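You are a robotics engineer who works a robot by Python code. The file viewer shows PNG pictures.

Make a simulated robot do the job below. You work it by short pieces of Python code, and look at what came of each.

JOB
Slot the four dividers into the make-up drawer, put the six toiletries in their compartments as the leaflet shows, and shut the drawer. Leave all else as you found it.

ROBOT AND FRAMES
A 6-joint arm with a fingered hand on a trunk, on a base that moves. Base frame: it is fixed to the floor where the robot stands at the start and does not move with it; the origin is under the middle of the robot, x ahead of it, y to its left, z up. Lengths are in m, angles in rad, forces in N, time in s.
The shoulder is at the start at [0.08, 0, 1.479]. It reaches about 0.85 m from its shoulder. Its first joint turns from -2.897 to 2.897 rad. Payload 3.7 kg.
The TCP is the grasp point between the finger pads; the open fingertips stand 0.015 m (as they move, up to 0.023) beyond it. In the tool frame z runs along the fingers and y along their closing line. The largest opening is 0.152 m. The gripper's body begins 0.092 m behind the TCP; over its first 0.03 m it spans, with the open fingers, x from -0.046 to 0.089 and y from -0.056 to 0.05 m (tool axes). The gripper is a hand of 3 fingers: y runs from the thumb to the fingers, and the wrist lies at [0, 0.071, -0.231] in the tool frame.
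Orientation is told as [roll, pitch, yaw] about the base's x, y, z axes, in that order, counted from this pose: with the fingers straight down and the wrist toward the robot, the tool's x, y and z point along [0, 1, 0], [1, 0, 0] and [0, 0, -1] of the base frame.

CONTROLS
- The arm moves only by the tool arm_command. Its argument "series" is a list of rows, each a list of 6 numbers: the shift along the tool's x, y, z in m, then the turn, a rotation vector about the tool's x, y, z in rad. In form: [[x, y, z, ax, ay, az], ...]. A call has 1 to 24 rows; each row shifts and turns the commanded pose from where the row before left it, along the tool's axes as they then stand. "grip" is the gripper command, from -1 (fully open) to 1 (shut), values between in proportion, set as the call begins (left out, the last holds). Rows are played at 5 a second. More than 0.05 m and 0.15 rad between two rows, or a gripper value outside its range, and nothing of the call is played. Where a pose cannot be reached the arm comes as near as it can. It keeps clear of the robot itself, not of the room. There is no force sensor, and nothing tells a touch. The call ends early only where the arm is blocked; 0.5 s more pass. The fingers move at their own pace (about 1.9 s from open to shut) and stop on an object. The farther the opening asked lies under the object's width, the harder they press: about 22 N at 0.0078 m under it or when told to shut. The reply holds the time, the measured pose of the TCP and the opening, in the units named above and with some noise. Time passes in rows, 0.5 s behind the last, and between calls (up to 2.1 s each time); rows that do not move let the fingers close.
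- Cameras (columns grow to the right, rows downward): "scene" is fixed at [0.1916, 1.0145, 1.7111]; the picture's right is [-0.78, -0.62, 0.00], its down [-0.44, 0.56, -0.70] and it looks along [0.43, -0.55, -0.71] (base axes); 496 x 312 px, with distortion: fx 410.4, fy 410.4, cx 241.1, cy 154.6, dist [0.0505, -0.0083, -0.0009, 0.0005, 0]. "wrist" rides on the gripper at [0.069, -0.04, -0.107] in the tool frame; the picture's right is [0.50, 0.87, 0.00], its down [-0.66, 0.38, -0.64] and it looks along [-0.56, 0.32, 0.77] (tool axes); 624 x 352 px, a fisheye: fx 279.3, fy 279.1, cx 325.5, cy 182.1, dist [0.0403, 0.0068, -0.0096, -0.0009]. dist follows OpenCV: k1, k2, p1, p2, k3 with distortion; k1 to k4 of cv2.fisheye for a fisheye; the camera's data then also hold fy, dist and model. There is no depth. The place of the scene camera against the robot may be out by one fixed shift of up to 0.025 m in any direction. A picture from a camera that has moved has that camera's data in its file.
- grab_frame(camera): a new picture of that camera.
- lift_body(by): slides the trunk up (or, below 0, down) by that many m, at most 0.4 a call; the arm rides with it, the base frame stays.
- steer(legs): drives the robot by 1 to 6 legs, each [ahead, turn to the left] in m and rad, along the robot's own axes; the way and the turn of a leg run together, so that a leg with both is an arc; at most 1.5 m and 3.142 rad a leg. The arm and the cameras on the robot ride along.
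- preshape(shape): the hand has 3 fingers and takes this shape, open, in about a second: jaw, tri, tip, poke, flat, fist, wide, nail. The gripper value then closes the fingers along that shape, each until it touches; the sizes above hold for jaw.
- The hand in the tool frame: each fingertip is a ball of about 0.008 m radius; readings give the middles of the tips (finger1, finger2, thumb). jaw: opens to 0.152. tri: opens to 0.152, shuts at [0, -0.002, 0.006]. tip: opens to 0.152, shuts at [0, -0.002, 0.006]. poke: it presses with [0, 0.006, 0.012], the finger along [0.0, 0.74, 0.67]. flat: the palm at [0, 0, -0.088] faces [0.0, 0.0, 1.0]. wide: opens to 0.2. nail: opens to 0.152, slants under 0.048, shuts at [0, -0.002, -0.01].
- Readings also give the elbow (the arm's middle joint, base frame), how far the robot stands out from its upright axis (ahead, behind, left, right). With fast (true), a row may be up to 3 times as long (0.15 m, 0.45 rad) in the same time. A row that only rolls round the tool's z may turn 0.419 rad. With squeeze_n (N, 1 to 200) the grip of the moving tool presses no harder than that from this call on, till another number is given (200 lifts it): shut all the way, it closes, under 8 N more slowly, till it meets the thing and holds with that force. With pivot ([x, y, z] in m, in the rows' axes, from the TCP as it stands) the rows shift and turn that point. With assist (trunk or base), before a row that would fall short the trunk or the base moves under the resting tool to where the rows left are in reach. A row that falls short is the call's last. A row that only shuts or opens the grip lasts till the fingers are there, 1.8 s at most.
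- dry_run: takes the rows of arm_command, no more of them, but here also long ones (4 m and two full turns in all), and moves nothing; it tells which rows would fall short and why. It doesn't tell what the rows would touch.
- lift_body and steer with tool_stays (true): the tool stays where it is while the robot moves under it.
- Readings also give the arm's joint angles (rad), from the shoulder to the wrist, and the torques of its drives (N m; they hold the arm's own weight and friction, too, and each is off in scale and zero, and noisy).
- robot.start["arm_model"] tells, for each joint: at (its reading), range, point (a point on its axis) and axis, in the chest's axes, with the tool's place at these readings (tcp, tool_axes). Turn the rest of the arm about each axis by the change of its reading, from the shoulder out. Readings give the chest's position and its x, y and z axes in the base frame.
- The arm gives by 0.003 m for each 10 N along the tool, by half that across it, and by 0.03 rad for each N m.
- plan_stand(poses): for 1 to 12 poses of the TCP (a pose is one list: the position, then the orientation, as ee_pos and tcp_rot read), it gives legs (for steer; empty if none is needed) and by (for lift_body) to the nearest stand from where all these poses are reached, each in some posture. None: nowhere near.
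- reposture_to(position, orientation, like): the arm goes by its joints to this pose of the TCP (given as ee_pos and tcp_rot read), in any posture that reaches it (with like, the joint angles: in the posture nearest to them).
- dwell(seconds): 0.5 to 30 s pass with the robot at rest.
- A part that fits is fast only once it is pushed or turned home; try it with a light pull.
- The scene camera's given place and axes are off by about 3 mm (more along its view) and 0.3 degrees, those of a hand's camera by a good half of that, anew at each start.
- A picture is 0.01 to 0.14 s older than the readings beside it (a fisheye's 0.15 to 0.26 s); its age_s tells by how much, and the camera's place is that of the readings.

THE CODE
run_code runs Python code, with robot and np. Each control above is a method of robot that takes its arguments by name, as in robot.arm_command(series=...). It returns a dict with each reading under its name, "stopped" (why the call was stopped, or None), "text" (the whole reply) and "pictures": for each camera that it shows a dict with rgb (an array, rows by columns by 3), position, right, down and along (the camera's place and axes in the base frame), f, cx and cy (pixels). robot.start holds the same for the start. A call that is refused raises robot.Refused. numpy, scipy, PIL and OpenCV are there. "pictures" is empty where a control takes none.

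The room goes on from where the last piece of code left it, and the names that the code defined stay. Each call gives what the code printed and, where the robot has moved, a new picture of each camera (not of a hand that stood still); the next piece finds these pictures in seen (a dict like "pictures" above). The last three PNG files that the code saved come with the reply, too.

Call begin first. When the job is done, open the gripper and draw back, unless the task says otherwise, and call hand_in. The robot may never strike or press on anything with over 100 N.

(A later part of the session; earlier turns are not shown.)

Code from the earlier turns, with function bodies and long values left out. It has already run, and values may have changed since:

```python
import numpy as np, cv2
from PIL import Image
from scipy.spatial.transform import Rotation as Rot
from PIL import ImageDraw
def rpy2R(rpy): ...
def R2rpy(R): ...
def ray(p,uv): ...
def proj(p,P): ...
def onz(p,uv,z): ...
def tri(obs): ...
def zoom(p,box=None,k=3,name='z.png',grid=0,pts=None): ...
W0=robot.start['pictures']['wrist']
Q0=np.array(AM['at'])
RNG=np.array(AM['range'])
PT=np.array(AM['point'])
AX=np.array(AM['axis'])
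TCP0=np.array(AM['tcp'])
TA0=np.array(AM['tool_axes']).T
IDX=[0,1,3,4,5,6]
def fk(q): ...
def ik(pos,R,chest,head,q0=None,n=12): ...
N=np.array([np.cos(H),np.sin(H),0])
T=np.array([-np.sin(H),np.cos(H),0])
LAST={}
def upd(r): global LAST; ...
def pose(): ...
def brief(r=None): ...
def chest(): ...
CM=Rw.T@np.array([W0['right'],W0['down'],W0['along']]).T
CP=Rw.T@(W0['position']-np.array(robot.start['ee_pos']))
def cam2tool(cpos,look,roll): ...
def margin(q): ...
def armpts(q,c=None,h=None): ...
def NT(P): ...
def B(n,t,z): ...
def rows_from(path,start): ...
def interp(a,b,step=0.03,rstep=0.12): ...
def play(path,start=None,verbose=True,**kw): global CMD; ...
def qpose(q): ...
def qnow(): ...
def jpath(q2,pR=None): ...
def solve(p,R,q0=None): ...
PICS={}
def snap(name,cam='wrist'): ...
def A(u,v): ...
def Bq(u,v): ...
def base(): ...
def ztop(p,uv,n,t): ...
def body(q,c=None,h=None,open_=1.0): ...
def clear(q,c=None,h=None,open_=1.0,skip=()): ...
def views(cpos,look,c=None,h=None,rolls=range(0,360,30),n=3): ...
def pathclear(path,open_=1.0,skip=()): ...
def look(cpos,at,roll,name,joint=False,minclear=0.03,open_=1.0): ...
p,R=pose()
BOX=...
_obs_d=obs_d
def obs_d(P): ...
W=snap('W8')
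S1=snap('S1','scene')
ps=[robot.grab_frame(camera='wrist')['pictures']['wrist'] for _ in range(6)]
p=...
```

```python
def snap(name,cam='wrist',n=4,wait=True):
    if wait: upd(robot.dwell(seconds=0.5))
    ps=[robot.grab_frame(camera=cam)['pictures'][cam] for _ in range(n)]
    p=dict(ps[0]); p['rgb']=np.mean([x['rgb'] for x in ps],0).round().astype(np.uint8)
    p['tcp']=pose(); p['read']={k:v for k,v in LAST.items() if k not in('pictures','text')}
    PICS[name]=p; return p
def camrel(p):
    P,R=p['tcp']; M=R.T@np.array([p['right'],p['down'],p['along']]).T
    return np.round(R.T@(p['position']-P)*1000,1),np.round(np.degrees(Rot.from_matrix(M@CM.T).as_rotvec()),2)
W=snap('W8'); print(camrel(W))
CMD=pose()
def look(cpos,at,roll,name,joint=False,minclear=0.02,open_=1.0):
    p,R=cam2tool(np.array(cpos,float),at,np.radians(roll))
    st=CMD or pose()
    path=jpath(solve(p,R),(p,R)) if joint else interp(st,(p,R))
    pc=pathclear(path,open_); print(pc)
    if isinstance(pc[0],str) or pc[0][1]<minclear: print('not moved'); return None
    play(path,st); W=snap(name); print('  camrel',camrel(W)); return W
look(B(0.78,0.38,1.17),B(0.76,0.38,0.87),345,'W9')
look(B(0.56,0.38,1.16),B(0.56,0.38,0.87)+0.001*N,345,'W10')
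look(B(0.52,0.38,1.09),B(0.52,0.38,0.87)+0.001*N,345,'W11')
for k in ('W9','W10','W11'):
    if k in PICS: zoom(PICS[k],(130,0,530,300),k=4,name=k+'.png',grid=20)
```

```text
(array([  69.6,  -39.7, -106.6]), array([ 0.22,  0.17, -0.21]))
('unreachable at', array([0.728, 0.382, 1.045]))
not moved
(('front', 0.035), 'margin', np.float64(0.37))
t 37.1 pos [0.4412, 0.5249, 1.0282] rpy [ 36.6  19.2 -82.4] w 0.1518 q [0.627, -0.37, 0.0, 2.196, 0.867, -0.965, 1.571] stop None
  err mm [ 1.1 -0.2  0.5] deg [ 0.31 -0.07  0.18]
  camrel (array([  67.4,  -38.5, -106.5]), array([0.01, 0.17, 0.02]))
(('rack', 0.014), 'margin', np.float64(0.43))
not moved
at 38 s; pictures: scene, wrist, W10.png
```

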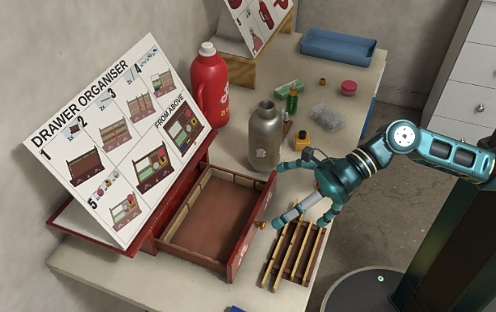

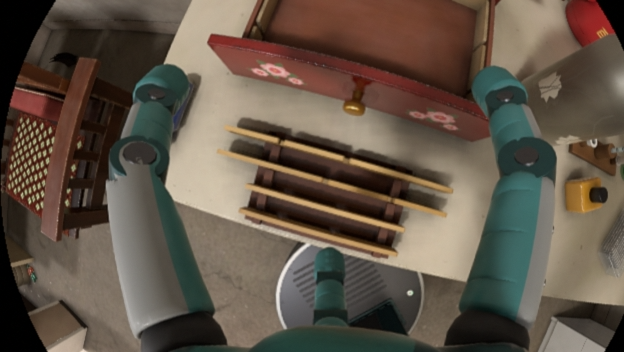

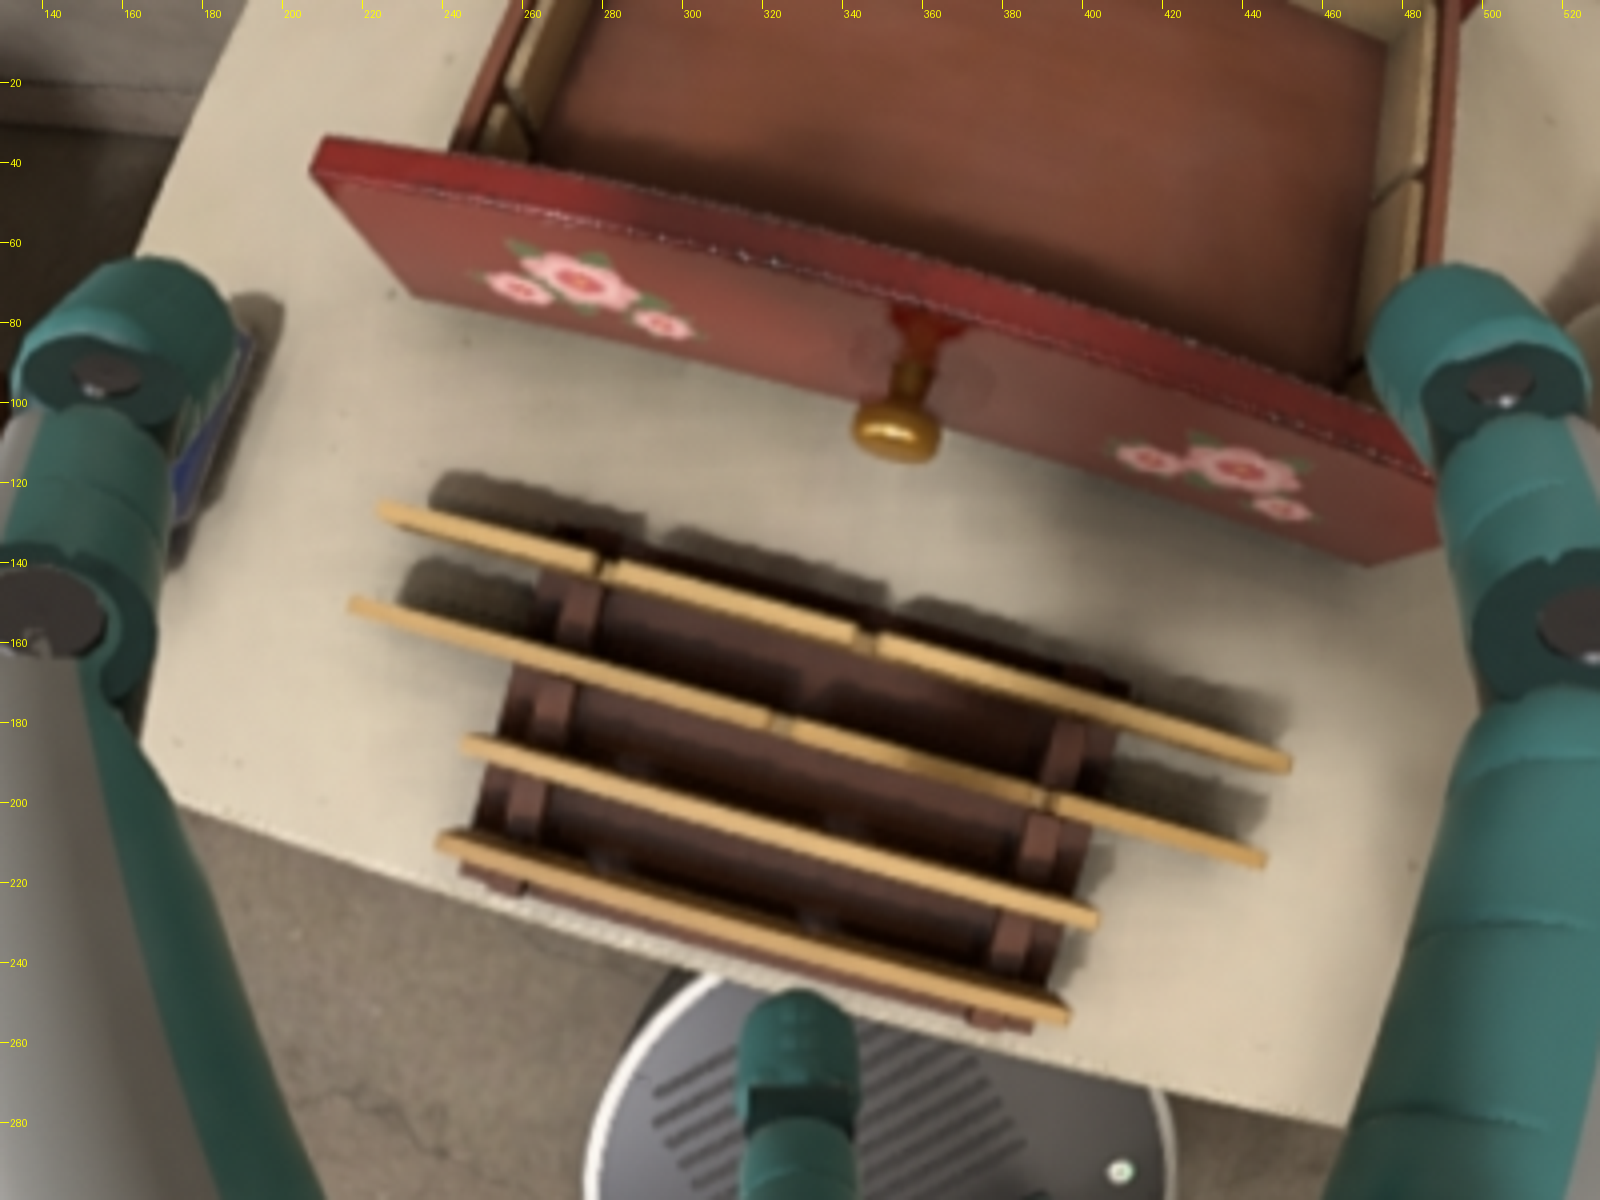

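```python
AXN=AX/np.maximum(np.linalg.norm(AX,axis=1),1e-9)[:,None]
U,_,Vt=np.linalg.svd(TA0); TA0=U@Vt
def rodr(a,t):
    K=np.array([[0,-a[2],a[1]],[a[2],0,-a[0]],[-a[1],a[0],0]]); return np.eye(3)+np.sin(t)*K+(1-np.cos(t))*K@K
def fkj(q):
    R=np.eye(3);t=np.zeros(3);pts=[];ax=[]
    for i in IDX:
        pts.append(R@PT[i]+t); ax.append(R@AXN[i])
        Ri=rodr(AXN[i],q[i]-Q0[i]); t=R@(PT[i]-Ri@PT[i])+t; R=R@Ri
    return R@TCP0+t,R@TA0,np.array(pts),np.array(ax)
def fk(q): return fkj(q)[:3]
def ik(pos,R,chest,head,q0=None,n=12):
    C=rodr(np.array([0,0,1.]),head); p=C.T@(np.array(pos)-chest); Rr=C.T@R
    sols=[]; rs=np.random.RandomState(0)
    for k in range(n):
        q=np.zeros(7)
        q[IDX]=rs.uniform(RNG[IDX,0],RNG[IDX,1]) if (q0 is None or k>0) else np.array(q0,float)[IDX]
        for it in range(60):
            a,b,pts,ax=fkj(q)
            e=np.r_[p-a,0.3*cv2.Rodrigues(Rr@b.T)[0][:,0]]
            if np.linalg.norm(e)<2e-5: break
            J=np.r_[np.cross(ax,a-pts).T,0.3*ax.T]
            dq=np.linalg.solve(J.T@J+1e-5*np.eye(6),J.T@e); dq*=min(1,0.5/np.abs(dq).max())
            q[IDX]=np.clip(q[IDX]+dq,RNG[IDX,0],RNG[IDX,1])
        if np.linalg.norm(e)<1e-4 and not any(np.abs(q-s).max()<0.05 for s in sols): sols.append(q)
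    return sols
LOG=[]
_snap=snap
def snap(name,cam='wrist',n=4,wait=True):
    p=_snap(name,cam,n,wait); p['cmd']=CMD
    if cam=='wrist': LOG.append(p)
    return p
def cam_tcp(p):
    M=np.array([p['right'],p['down'],p['along']]).T; R=M@CM.T; U,_,Vt=np.linalg.svd(R); R=U@Vt
    return p['position']-R@CP,R
def dpose(a,b): return np.round((a[0]-b[0])*1000,1),np.round(np.degrees(Rot.from_matrix(a[1]@b[1].T).as_rotvec()),2)
look(B(0.47,0.36,1.12),B(0.56,0.38,0.87),350,'W11')
look(B(0.55,0.46,1.17),B(0.58,0.40,0.87),300,'W12',joint=True)
look(B(0.62,0.38,1.20),B(0.62,0.38,0.87)+0.001*N,345,'W13',joint=True)
look(B(0.79,0.38,1.18),B(0.77,0.38,0.87),165,'W9')
for p in LOG: print('cam-cmd',*dpose(cam_tcp(p),p['cmd']),' read-cmd',*dpose(p['tcp'],p['cmd']))
for k in ('W11','W12','W9'):
    if k in PICS: zoom(PICS[k],(130,0,530,300),k=4,name=k+'.png',grid=20)
```

```text
(('rack', 0.03), 'margin', np.float64(0.41))
t 38.3 pos [0.4343, 0.5222, 1.0234] rpy [ 39.1  19.5 -80.6] w 0.1518 q [0.637, -0.407, 0.0, 2.176, 0.935, -0.927, 1.457] stop None
  err mm [36.6 18.9 24.9] deg [-7.45 15.82 -6.29]
  camrel (array([  68.5,  -39.6, -107.8]), array([ 0.1 ,  0.15, -0.04]))
(('rack', 0.05), 'margin', np.float64(0.21))
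Traceback (most recent call last):
  File "code20", line 39, in <module>
    look(B(0.55,0.46,1.17),B(0.58,0.40,0.87),300,'W12',joint=True)
    ~~~~^^^^^^^^^^^^^^^^^^^^^^^^^^^^^^^^^^^^^^^^^^^^^^^^^^^^^^^^^^
  File "code19", line 19, in look
    play(path,st); W=snap(name); print('  camrel',camrel(W)); return W
    ~~~~^^^^^^^^^
  File "code7", line 18, in play
    r=upd(robot.arm_command(series=rows[i:i+24],**kw))
          ~~~~~~~~~~~~~~~~~^^^^^^^^^^^^^^^^^^^^^^^^^^
Refused: row 1 steps farther than a row can; nothing moved
at 39 s; pictures: scene, wrist
```

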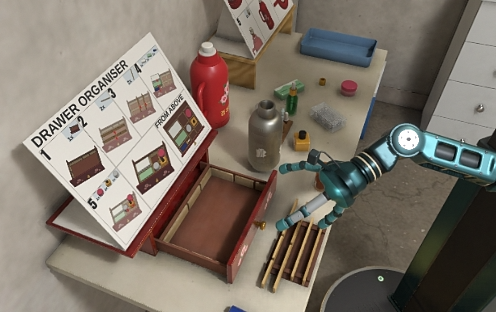

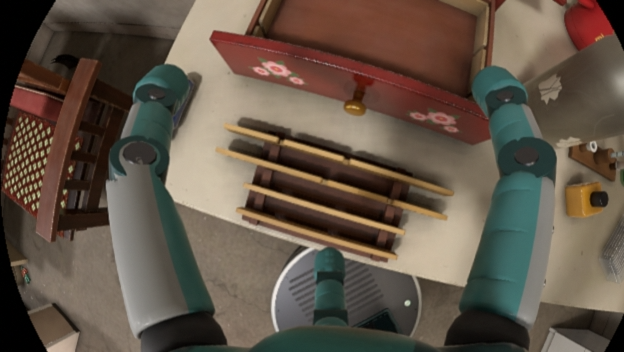

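```python
p,R=cam2tool(B(0.47,0.36,1.12),B(0.56,0.38,0.87),np.radians(350))
r=robot.dry_run(series=rows_from(interp(pose(),(p,R)),pose())); print(r)
r=robot.dry_run(series=rows_from(interp(pose(),(pose()[0]+[0,0,0.05],pose()[1])),pose())); print(r)
print(LAST['text'])
```

```text
{'stopped': None, 'text': "would fall short: row 1, 2, 3 (row 1: the arm would meet the robot's body; short by 0.016 m and 0.105 rad; another posture of the arm reaches the last pose; with assist the robot looks for a place from which the rows are in reach)\nfingertips at the last pose, as now bent (base frame): [[0.462, 0.463, 1.037], [0.372, 0.477, 0.923], [0.373, 0.578, 1.028]]", 'would fall short': "row 1, 2, 3 (row 1: the arm would meet the robot's body; short by 0.016 m and 0.105 rad; another posture of the arm reaches the last pose; with assist the robot looks for a place from which the rows are in reach)", 'fingertips at the last pose, as now bent (base frame)': [[0.462, 0.463, 1.037], [0.372, 0.477, 0.923], [0.373, 0.578, 1.028]], 'pictures': {}}
{'stopped': None, 'text': 'every row is in reach\nfingertips at the last pose, as now bent (base frame): [[0.502, 0.479, 1.099], [0.385, 0.491, 1.012], [0.425, 0.602, 1.098]]', 'every row is in reach': '', 'fingertips at the last pose, as now bent (base frame)': [[0.502, 0.479, 1.099], [0.385, 0.491, 1.012], [0.425, 0.602, 1.098]], 'pictures': {}}
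time_s: 38.8
ee_pos: [0.434, 0.5221, 1.0236]
tcp_rot: [0.682, 0.341, -1.407]
gripper_width: 0.1518
shape: jaw
fingertips: [[0.073, 0.0414, 0.0059], [-0.0729, 0.0413, 0.0066], [-0.0005, -0.0846, 0.0057]]
joint angles: [0.637, -0.407, 0.0, 2.176, 0.935, -0.929, 1.457]
joint torques: [0.31, 0.52, 0.79, 5.94, 0.42, 0.57, -0.13]
elbow: [0.0724, 0.2648, 1.1523]
trunk travel left (down, up): [-0.839, 0.001]
robot x, y, heading: [0.1287, 0.2347, 1.069]
stands out: [0.478, 0.268, 0.304, 0.304]
chest position: [0.1269, 0.2347, 1.4783]
chest axes: [[0.476, 0.8795, 0.0003], [-0.8795, 0.476, -0.0003], [-0.0004, -0.0002, 1.0]]
at 39 s; pictures: scene, wrist
```

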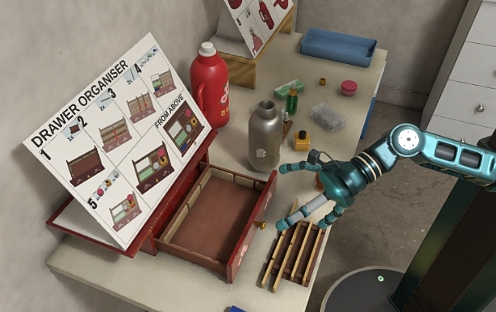

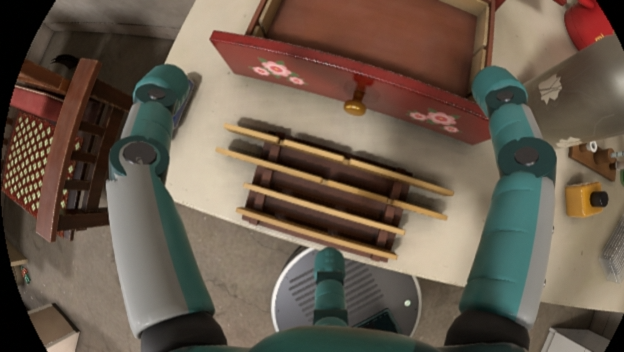

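```python
p,R=pose(); print([np.round(p+R@np.array(t)+[0,0,.05],4) for t in LAST['fingertips']])
RNG[1,0]=-0.38
class Halt(Exception): pass
def play(path,start=None,verbose=True,check=True,**kw):
    global CMD
    start=start or CMD or pose()
    rows=rows_from(path,start)
    for i in range(0,len(rows),24):
        if check:
            d=robot.dry_run(series=rows[i:i+24])
            if 'would fall short' in d:
                if i>0: CMD=path[i-1]
                raise Halt(d['would fall short'])
        r=upd(robot.arm_command(series=rows[i:i+24],**kw))
        extra=[l for l in r['text'].split('\n') if l.split(':')[0] not in ('time_s','ee_pos','tcp_rot','gripper_width','shape','fingertips','joint angles','joint torques','elbow','trunk travel left (down, up)','robot x, y, heading','stands out','chest position','chest axes')]
        if extra: print('NOTE',extra)
        if r['stopped']:
            CMD=None; brief(); raise Halt(r['stopped'])
    CMD=path[-1]
    e=dpose(pose(),CMD)
    if verbose: print('t',r['time_s'],'NT',np.round(NT(r['ee_pos']),4),'w',r['gripper_width'],'q',np.round(r['joint angles'],2),'err',*e)
    if np.linalg.norm(e[0])>12 or np.linalg.norm(e[1])>4:
        CMD=None; raise Halt('large error %s'%(e,))
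    return r
def jpath(q2,pR=None):
    q=qnow(); n=2
    p0,R0_=CMD or pose(); a0,b0=qpose(q); a1,b1=qpose(q2)
    if pR is None: pR=(a1,b1)
    while True:
        path=[]
        for k in range(1,n+1):
            s=k/n; a,b=qpose(q+(q2-q)*s)
            a=a+(1-s)*(p0-a0)+s*(pR[0]-a1)
            b=Rot.from_rotvec((1-s)*Rot.from_matrix(R0_@b0.T).as_rotvec()+s*Rot.from_matrix(pR[1]@b1.T).as_rotvec()).as_matrix()@b
            path.append((a,b))
        rw=np.array(rows_from(path,(p0,R0_)))
        if np.linalg.norm(rw[:,:3],axis=1).max()<0.04 and np.linalg.norm(rw[:,3:],axis=1).max()<0.13: return path
        n+=1
CMD=pose(); LOG.clear()
look(B(0.57,0.46,1.17),B(0.58,0.40,0.87),300,'W12',joint=True)
look(B(0.62,0.38,1.20),B(0.62,0.38,0.87)+0.001*N,345,'W13',joint=True)
look(B(0.78,0.38,1.18),B(0.77,0.38,0.87),165,'W9')
look(B(0.70,0.46,1.18),B(0.74,0.36,0.87),270,'W14',joint=True)
for p in LOG: print('cam-cmd',*dpose(cam_tcp(p),p['cmd']),' read-cmd',*dpose(p['tcp'],p['cmd']))
for k in ('W12','W9','W14'):
    if k in PICS: zoom(PICS[k],(130,0,530,300),k=4,name=k+'.png',grid=20)
```

```text
[array([0.5022, 0.4798, 1.0988]), array([0.3858, 0.492 , 1.0117]), array([0.4239, 0.6028, 1.0974])]
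Traceback (most recent call last):
  File "code22", line 28, in jpath
    p0,R0_=CMD or pose(); a0,b0=qpose(q); a1,b1=qpose(q2)
                                                ~~~~~^^^^
  File "code7", line 28, in qpose
    c,h=chest(); C=Rot.from_euler('z',h).as_matrix(); a,b,_=fk(q); return C@a+c,C@b
                                                            ~~^^^
  File "code20", line 12, in fk
    def fk(q): return fkj(q)[:3]
                      ~~~^^^
  File "code20", line 10, in fkj
    Ri=rodr(AXN[i],q[i]-Q0[i]); t=R@(PT[i]-Ri@PT[i])+t; R=R@Ri
                   ~^^^
TypeError: 'NoneType' object is not subscriptable
at 39 s; pictures: none, as the robot has not moved
```

```python
for cp,at in ((B(0.60,0.46,1.17),B(0.58,0.40,0.87)),(B(0.78,0.38,1.18),B(0.77,0.38,0.87)),(B(0.70,0.46,1.18),B(0.74,0.36,0.87)),(B(0.70,0.28,1.19),B(0.70,0.40,0.87))):
    views(cp,at,n=3); print()
```

```text
180 tcp [0.59 0.44 1.04] q [ 0.67  0.23  0.    1.75  1.13 -2.    1.3 ] m 0.0 ('front', 0.075)
210 tcp [0.6  0.44 1.04] q [ 0.56 -0.01  0.    2.06  0.86 -1.53  1.58] m 0.37 ('front', 0.093)
240 tcp [0.6  0.44 1.04] q [ 0.24 -0.13  0.    2.15  0.24 -1.06  2.14] m 0.25 ('front', 0.094)
270 tcp [0.6  0.43 1.04] q [-0.08 -0.03  0.    1.99 -0.62 -1.08  2.97] m 0.03 ('rack', 0.09)

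120 tcp [0.78 0.39 1.05] q [ 0.87  0.7   0.    0.87  1.18 -1.77  0.87] m 0.24 ('leaf', 0.039)
150 tcp [0.78 0.39 1.05] q [ 0.8   0.38  0.    1.43  1.08 -1.33  1.34] m 0.68 ('leaf', 0.048)
180 tcp [0.78 0.38 1.05] q [ 0.6   0.25  0.    1.65  0.56 -0.86  1.93] m 0.63 ('front', 0.063)
210 tcp [0.78 0.38 1.05] q [ 0.36  0.31  0.    1.56 -0.4  -0.77  2.92] m 0.08 ('leaf', 0.047)
210 tcp [0.78 0.38 1.05] q [ 0.36  0.31  0.    1.56  2.74  0.77 -0.22] m 0.12 ('leaf', 0.047)

240 tcp [0.72 0.43 1.05] q [ 0.65  0.34  0.    1.66  0.85 -1.66  1.24] m 0.35 ('front', 0.059)
270 tcp [0.72 0.42 1.05] q [ 0.47  0.14  0.    1.85  0.52 -1.12  1.6 ] m 0.52 ('front', 0.047)
300 tcp [0.72 0.42 1.06] q [ 0.21  0.12  0.    1.76 -0.29 -0.74  2.44] m 0.5 ('front', 0.038)
300 tcp [0.72 0.42 1.06] q [ 0.21  0.12  0.    1.76  2.85  0.74 -0.71] m 0.01 ('front', 0.038)
330 tcp [0.72 0.42 1.06] q [0.04 0.29 0.   1.42 1.98 0.94 0.25] m 0.02 ('front', 0.035)

30 tcp [0.7  0.33 1.07] q [ 1.11  0.47  0.    1.07  1.52 -2.    0.84] m 0.01 ('flask', 0.023)
60 tcp [0.71 0.33 1.07] q [ 1.08  0.17  0.    1.59  1.5  -1.5   1.25] m 0.51 ('front', 0.049)
90 tcp [0.71 0.33 1.07] q [ 0.9  -0.01  0.    1.91  1.11 -0.95  1.75] m 0.37 ('flask', 0.034)
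120 tcp [0.71 0.32 1.07] q [ 0.6   0.    0.    2.02  0.08 -0.78  2.79] m 0.21 ('flask', 0.028)
at 39 s; pictures: none, as the robot has not moved
```

```python
look(B(0.60,0.46,1.17),B(0.58,0.40,0.87),225,'W12',joint=True)
look(B(0.70,0.46,1.18),B(0.74,0.36,0.87),265,'W14',joint=True)
look(B(0.78,0.38,1.18),B(0.77,0.38,0.87),165,'W9',joint=True)
look(B(0.70,0.29,1.19),B(0.70,0.40,0.87),70,'W13',joint=True)
for p in LOG: print('cam-cmd',*dpose(cam_tcp(p),p['cmd']),' read-cmd',*dpose(p['tcp'],p['cmd']))
for k in ('W12','W9','W14'):
    if k in PICS: zoom(PICS[k],(130,0,530,300),k=4,name=k+'.png',grid=20)
```

```text
(('rack', 0.074), 'margin', np.float64(0.08))
NOTE ["joints allow a turn about the tool's z of: [0.873, -1.047]"]
t 39.9 NT [0.5978 0.4395 1.0388] w 0.1518 q [ 0.43 -0.09  0.    2.14  0.61 -1.26  1.8 ] err [-0.2  0.6 -0.4] [-0.24 -0.15 -0.26]
  camrel (array([  68.7,  -38.8, -106.7]), array([ 0.21,  0.09, -0.02]))
(('front', 0.042), 'margin', np.float64(0.35))
NOTE ["joints allow a turn about the tool's z of: [1.047, -1.396]"]
t 42.2 NT [0.7244 0.424  1.0537] w 0.1518 q [ 0.52  0.16  0.    1.84  0.6  -1.22  1.52] err [ 1.8  0.1 -0.7] [-0.18 -0.06 -0.24]
  camrel (array([  68.6,  -40.3, -107.1]), array([0.16, 0.1 , 0.12]))
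(('front', 0.047), 'margin', np.float64(0.57))
NOTE ["joints allow a turn about the tool's z of: [0.873, -5.061]"]
t 44.4 NT [0.7834 0.383  1.0472] w 0.1518 q [ 0.72  0.29  0.    1.58  0.89 -1.08  1.58] err [ 0.4 -0.3 -0.4] [ 0.14 -0.27 -0.22]
  camrel (array([  69.8,  -39.4, -106.1]), array([ 0.19,  0.02, -0.06]))
(('front', 0.04), 'margin', np.float64(0.47))
NOTE ["joints allow a turn about the tool's z of: [1.222, -1.396]"]
t 46.1 NT [0.7079 0.3374 1.0662] w 0.1518 q [ 1.02  0.08  0.    1.74  1.39 -1.29  1.39] err [ 0.7  0.8 -0. ] [ 0.2  -0.25 -0.48]
  camrel (array([  68.8,  -38.8, -107.1]), array([ 0.13,  0.16, -0.08]))
cam-cmd [0.2 1.  0.5] [ 0.18 -0.18 -0.15]  read-cmd [1.  0.6 0.4] [-0.01 -0.13 -0.27]
cam-cmd [ 0.   1.8 -0.2] [-0.01 -0.29 -0.05]  read-cmd [ 1.7  0.1 -0.4] [-0.23 -0.26 -0.07]
cam-cmd [-1.3  1.4  0.5] [ 0.28 -0.38 -0.22]  read-cmd [-1.6  0.2  0. ] [ 0.14 -0.32 -0.36]
cam-cmd [-0.4  0.6  0.3] [ 0.18 -0.43 -0.43]  read-cmd [ 0.2  0.6 -0.3] [ 0.08 -0.23 -0.44]
at 47 s; pictures: scene, wrist, W12.png, W9.png, W14.png
```

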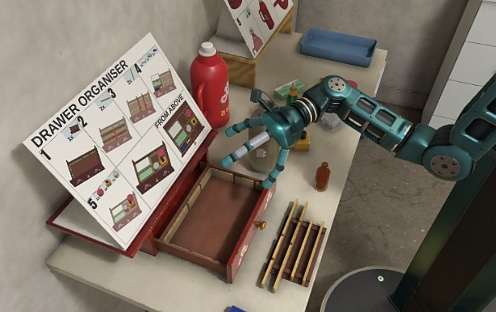

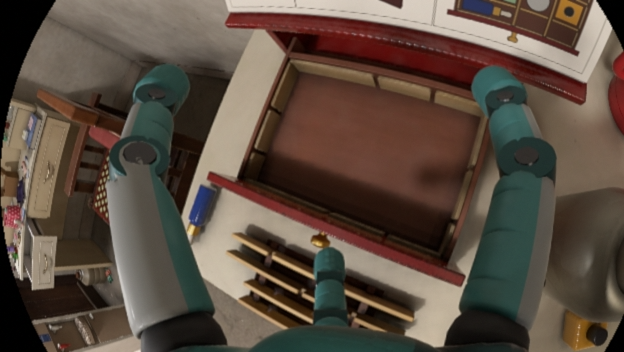

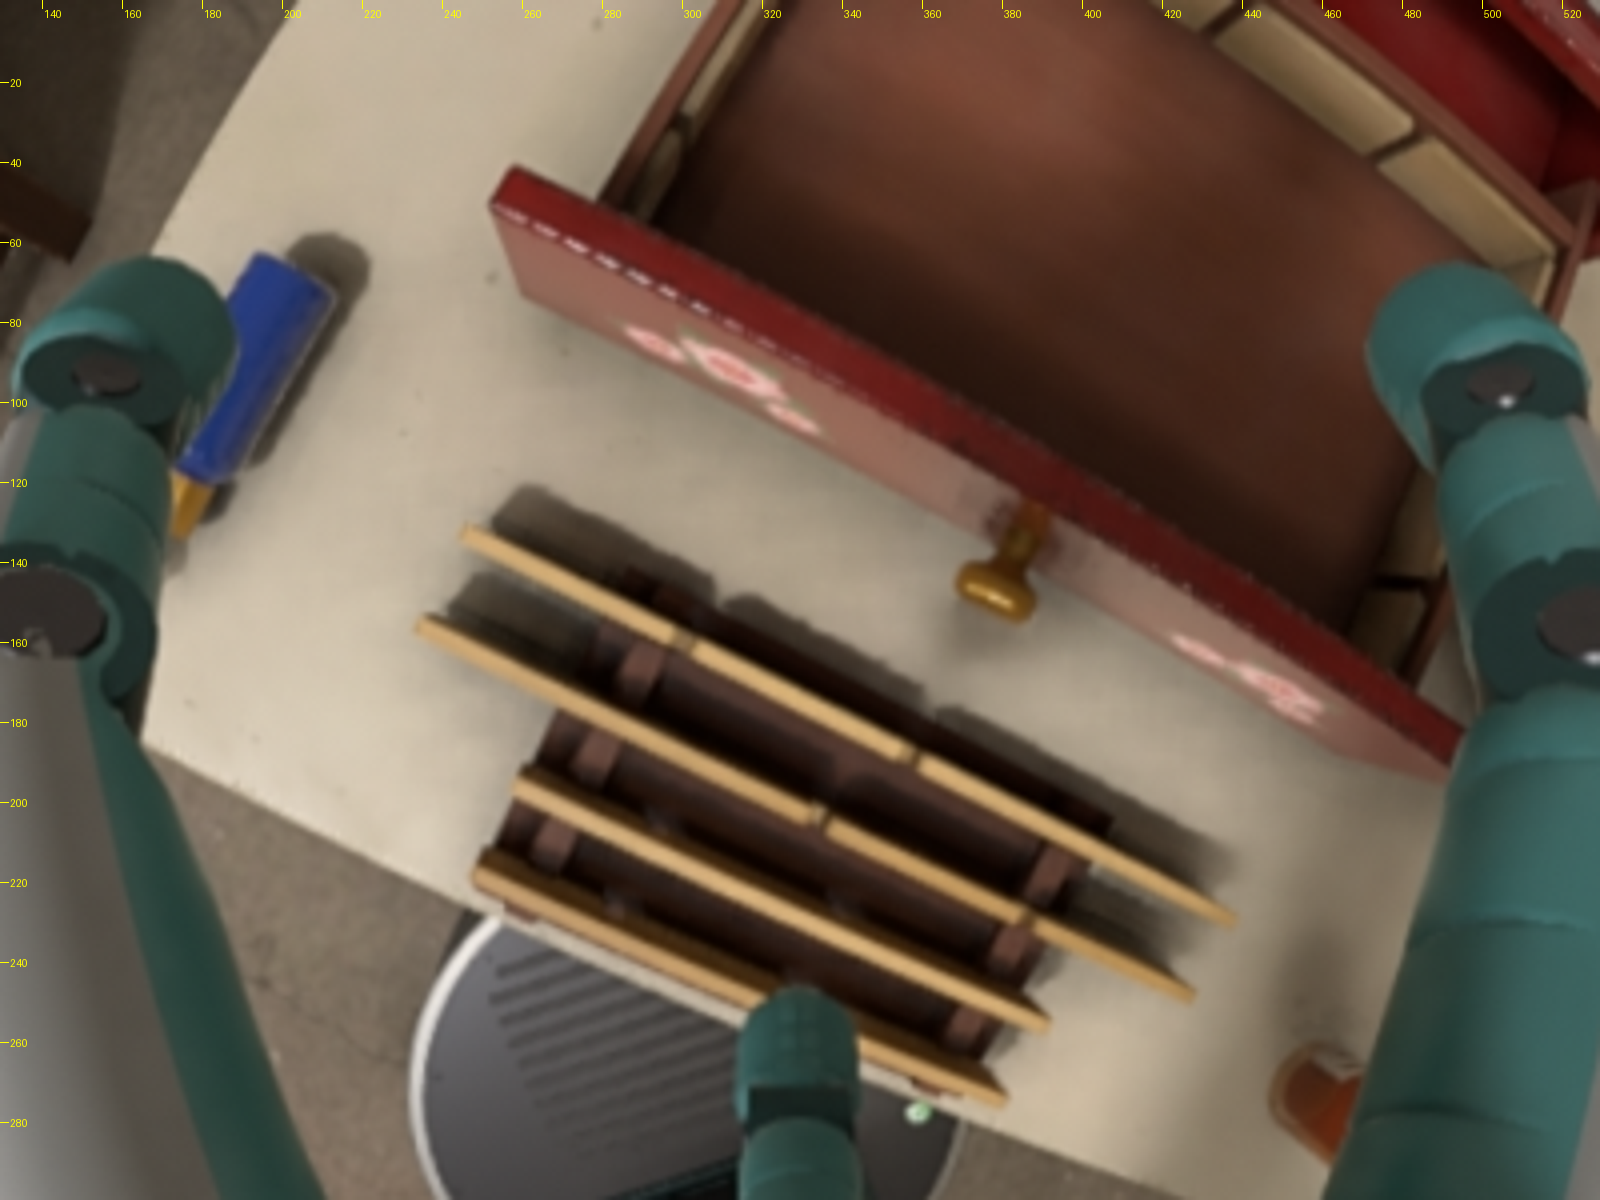

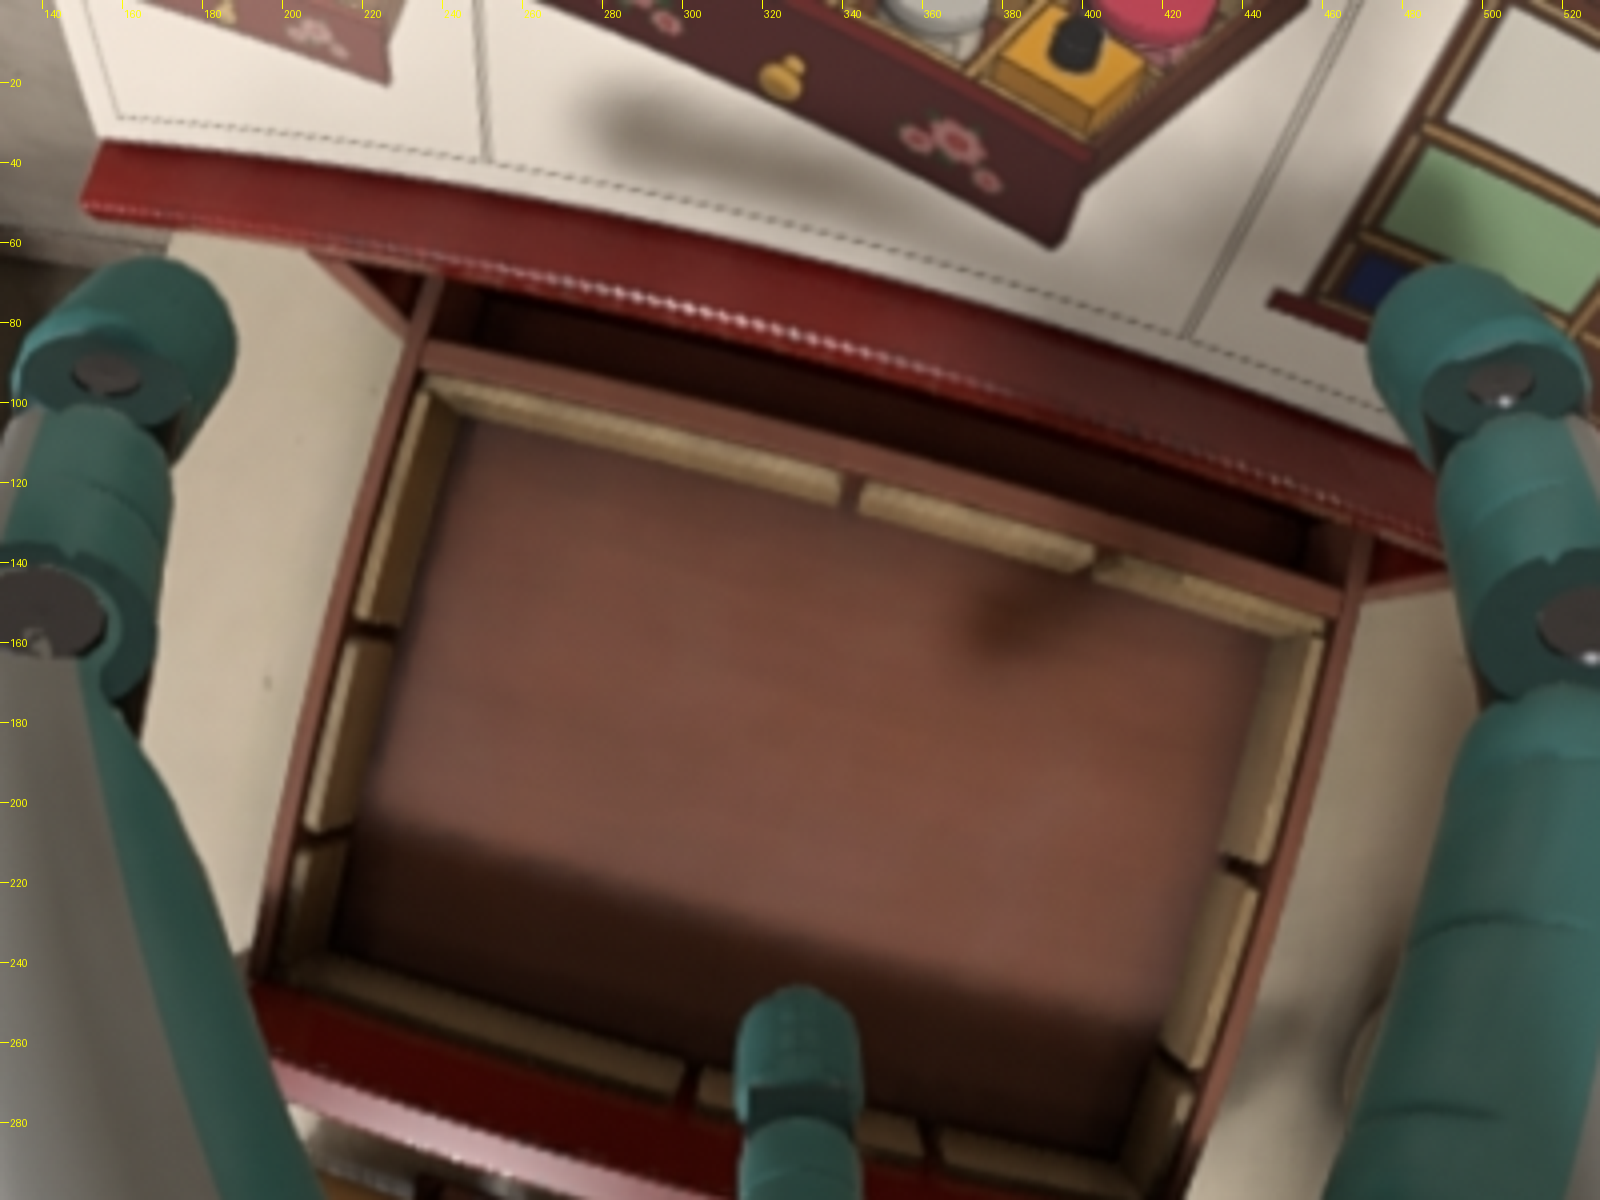

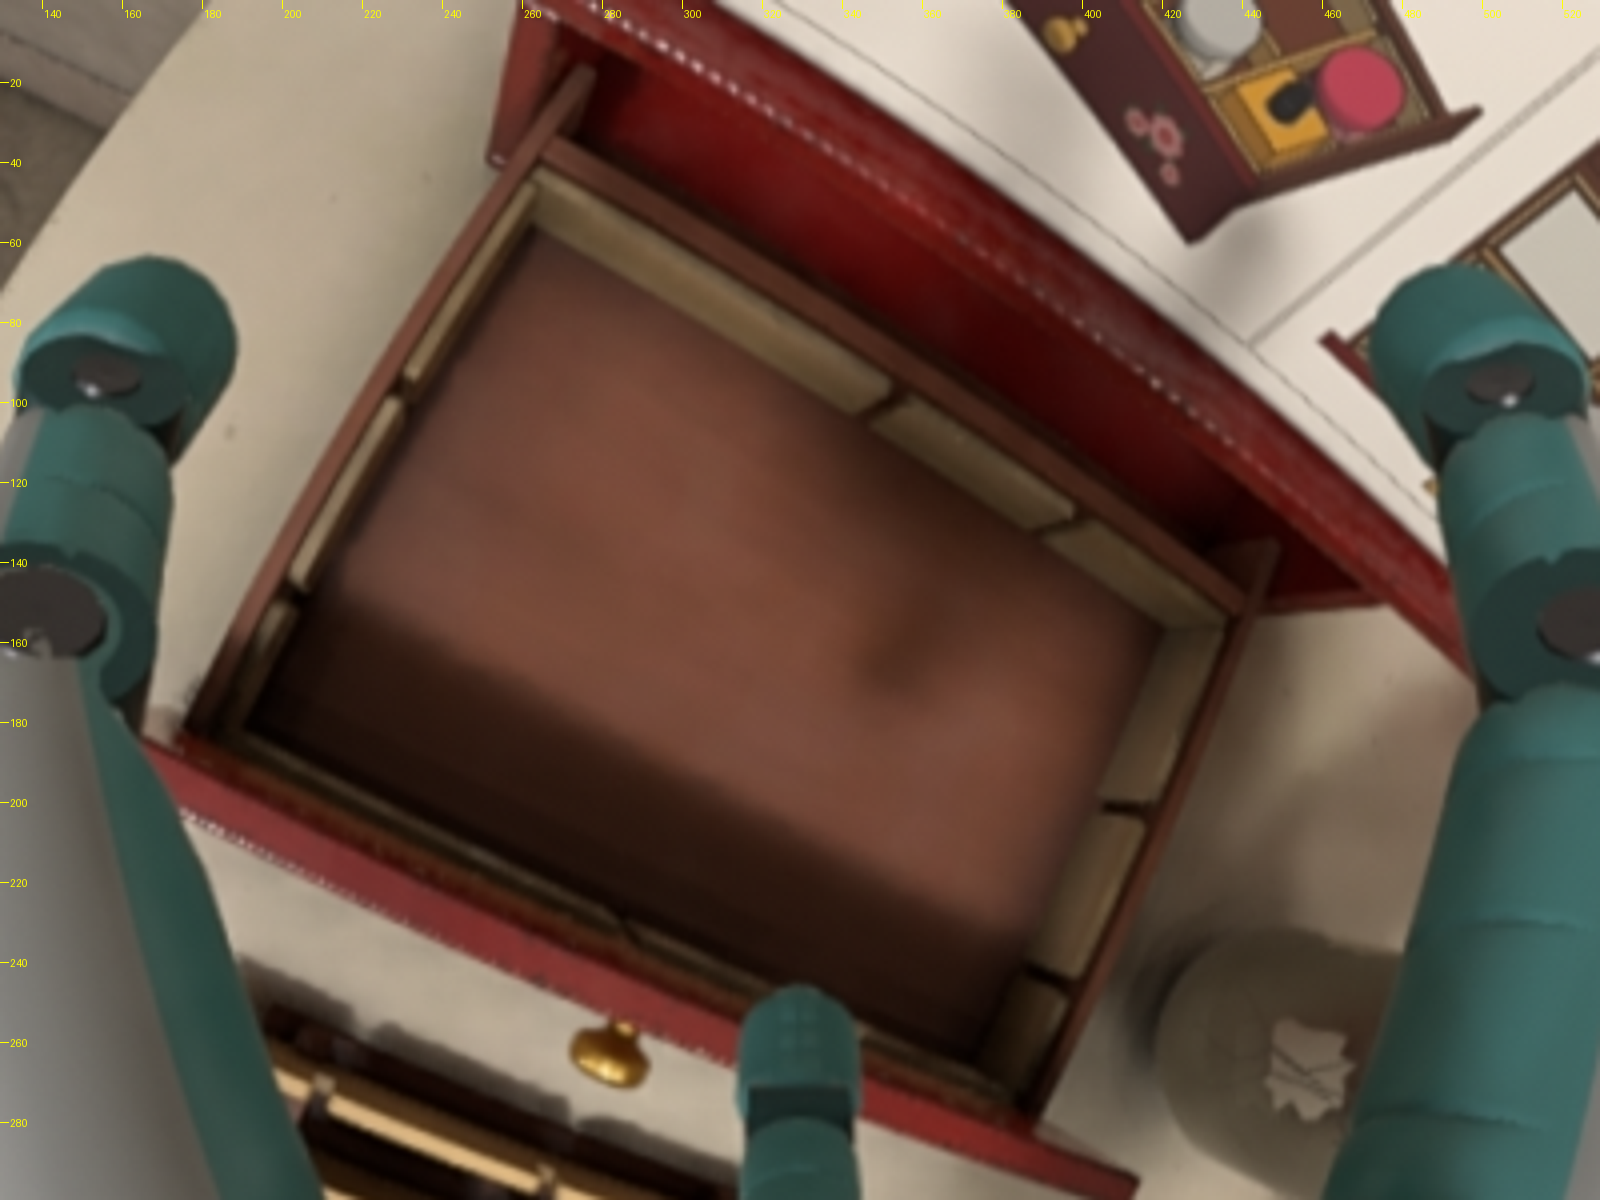

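```python
def Z4(u,v,box=(130,0),k=4): return (box[0]+u/k-.5,box[1]+v/k-.5)
def ortho_img(p,z,nr,tr,res=0.00025):
    ns=np.arange(nr[1],nr[0],-res)-res/2; ts=np.arange(tr[1],tr[0],-res)-res/2
    NN,TT=np.meshgrid(ns,ts,indexing='ij')
    P=NN[...,None]*N+TT[...,None]*T+np.array([0,0,z])
    uv=proj(p,P.reshape(-1,3)).reshape(*NN.shape,2).astype(np.float32)
    return cv2.remap(p['rgb'],uv[...,0],uv[...,1],cv2.INTER_CUBIC)
def ortho(p,z,nr,tr,res=0.00025,name=None,step=0.01,gain=1.0,lines=(),gamma=1.0):
    a=ortho_img(p,z,nr,tr,res).astype(float)
    im=Image.fromarray(np.clip(255*(a/255*gain)**gamma,0,255).astype(np.uint8)); d=ImageDraw.Draw(im)
    for t in np.arange(np.ceil(tr[0]/step-1e-6)*step,tr[1],step):
        x=(tr[1]-t)/res; d.line([x,0,x,8],fill=(255,255,0)); d.text((x-8,9),'%d'%round(t*1000),fill=(255,255,0))
    for n in np.arange(np.ceil(nr[0]/step-1e-6)*step,nr[1],step):
        y=(nr[1]-n)/res; d.line([0,y,8,y],fill=(255,255,0)); d.text((10,y-5),'%d'%round(n*1000),fill=(255,255,0))
    for L in lines:
        d.line([((tr[1]-t)/res,(nr[1]-n)/res) for n,t in L],fill=(0,255,255))
    if name: im.save(name)
    return im
def stack(ims,name,horiz=False):
    if horiz:
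        o=Image.new('RGB',(sum(i.width+4 for i in ims),max(i.height for i in ims))); x=0
        for i in ims: o.paste(i,(x,0)); x+=i.width+4
    else:
        o=Image.new('RGB',(max(i.width for i in ims),sum(i.height+4 for i in ims))); y=0
        for i in ims: o.paste(i,(0,y)); y+=i.height+4
    o.save(name)
P_=PICS
pts={'L1l':[('W10',(378,510)),('W12',(463,533))],'L1r':[('W10',(1292,766)),('W12',(1238,922))],
'L2l':[('W10',(349,605)),('W12',(416,626))],'L2r':[('W10',(1267,861)),('W12',(1195,998))],
'S1l':[('W10',(464,744)),('W12',(515,788))],'S1r':[('W10',(1099,920)),('W12',(1049,1026))],
'S2l':[('W10',(437,843)),('W12',(474,877))],'S2r':[('W10',(1070,1018)),('W12',(1005,1101))],
'n11':[('W10',(603,565)),('W12',(685,645))],'n12':[('W10',(865,638)),('W12',(911,758))],
'n21':[('W10',(781,723)),('W12',(820,820))],'n22':[('W10',(1049,800)),('W12',(1028,922))],
'sLb':[('W9',(360,628)),('W14',(405,388))],'sLf':[('W9',(305,840)),('W14',(292,595))],
'sRb':[('W9',(1262,878)),('W14',(1146,812))],'sRf':[('W9',(1197,1080)),('W14',(1074,985))],
'sB1':[('W9',(852,482)),('W14',(903,390))],'sB2':[('W9',(1106,555)),('W14',(1082,515))],
'fTL':[('W10',(325,135)),('W12',(513,166))],'floorBL':[('W9',(462,418)),('W14',(535,232))],'floorBR':[('W9',(1270,640)),('W14',(1162,622))],
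'wallBL':[('W9',(428,342)),('W14',(552,135))],'spot':[('W10',(392,293)),('W12',(492,277))],'spot2':[('W9',(267,684)),('W14',(230,432))]}
for k,o in pts.items():
    X,e=tri([(P_[n],Z4(*uv)) for n,uv in o]); print(k,np.round(NT(X)*1000,1),*e)
```

```text
L1l [590.2 502.8 873.4] [ 0.5 -0.5] [-0.6  0.5]
L1r [588.9 246.  876.3] [ 0.8 -0.7] [-0.8  0.5]
L2l [563.  503.3 873.6] [ 0.2 -0.2] [-0.3  0.3]
L2r [561.9 246.8 876.9] [ 0.4 -0.4] [-0.5  0.3]
S1l [535.7 460.8 875.8] [ 0.2 -0.1] [-0.2  0.2]
S1r [535.4 288.4 875.6] [ 0.4 -0.4] [-0.5  0.4]
S2l [509.  460.8 877.7] [ 0.2 -0.1] [-0.2  0.2]
S2r [508.  288.2 874.8] [ 0.3 -0.4] [-0.4  0.3]
n11 [589.9 437.  878.7] [ 0.3 -0.3] [-0.4  0.3]
n12 [589.5 367.6 876.8] [ 0.3 -0.3] [-0.4  0.3]
n21 [563.1 382.4 876. ] [ 0.4 -0.4] [-0.4  0.3]
n22 [561.7 309.8 872.1] [ 0. -0.] [-0.   0.1]
sLb [769.3 499.4 895.7] [-0.4 -0.6] [0.2 0.8]
sLf [710.2 498.9 900.1] [-0.1 -0.1] [0.1 0.2]
sRb [767.  250.  898.8] [-1.1 -1.6] [0.7 1.5]
sRf [709.  250.8 900.1] [-0.6 -0.9] [0.4 0.9]
sB1 [837.3 382.4 901.1] [-0.6 -1.1] [0.3 1.1]
sB2 [837.2 314.1 899.1] [-0.6 -1. ] [0.3 1. ]
fTL [667.3 521.7 934.4] [ 0.4 -0.4] [-0.5  0.4]
floorBL [833.9 494.5 874.1] [-0.1 -0.1] [0.  0.2]
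floorBR [833.5 254.8 873.9] [-1.2 -1.8] [0.7 1.7]
wallBL [848.2 501.3 901.5] [-0.8 -1.2] [0.3 1.4]
spot [660.1 533.9 843.9] [ 0.3 -0.3] [-0.4  0.3]
spot2 [743.7 542.8 855.4] [-0.5 -0.8] [0.3 1. ]
at 47 s; pictures: none, as the robot has not moved
```

```python
ortho(P_['W9'],0.899,(0.65,0.86),(0.225,0.525),res=0.0002,name='a.png',gain=1.3,gamma=0.7)
stack([ortho(P_[k],0.876,(0.49,0.61),(0.225,0.525),res=0.0002,gamma=0.8) for k in ('W10','W12')],'b.png')
zoom(W0,(530,40,624,220),k=8,name='c.png',grid=10)
```

```text
at 47 s; pictures: a.png, b.png, c.png
```

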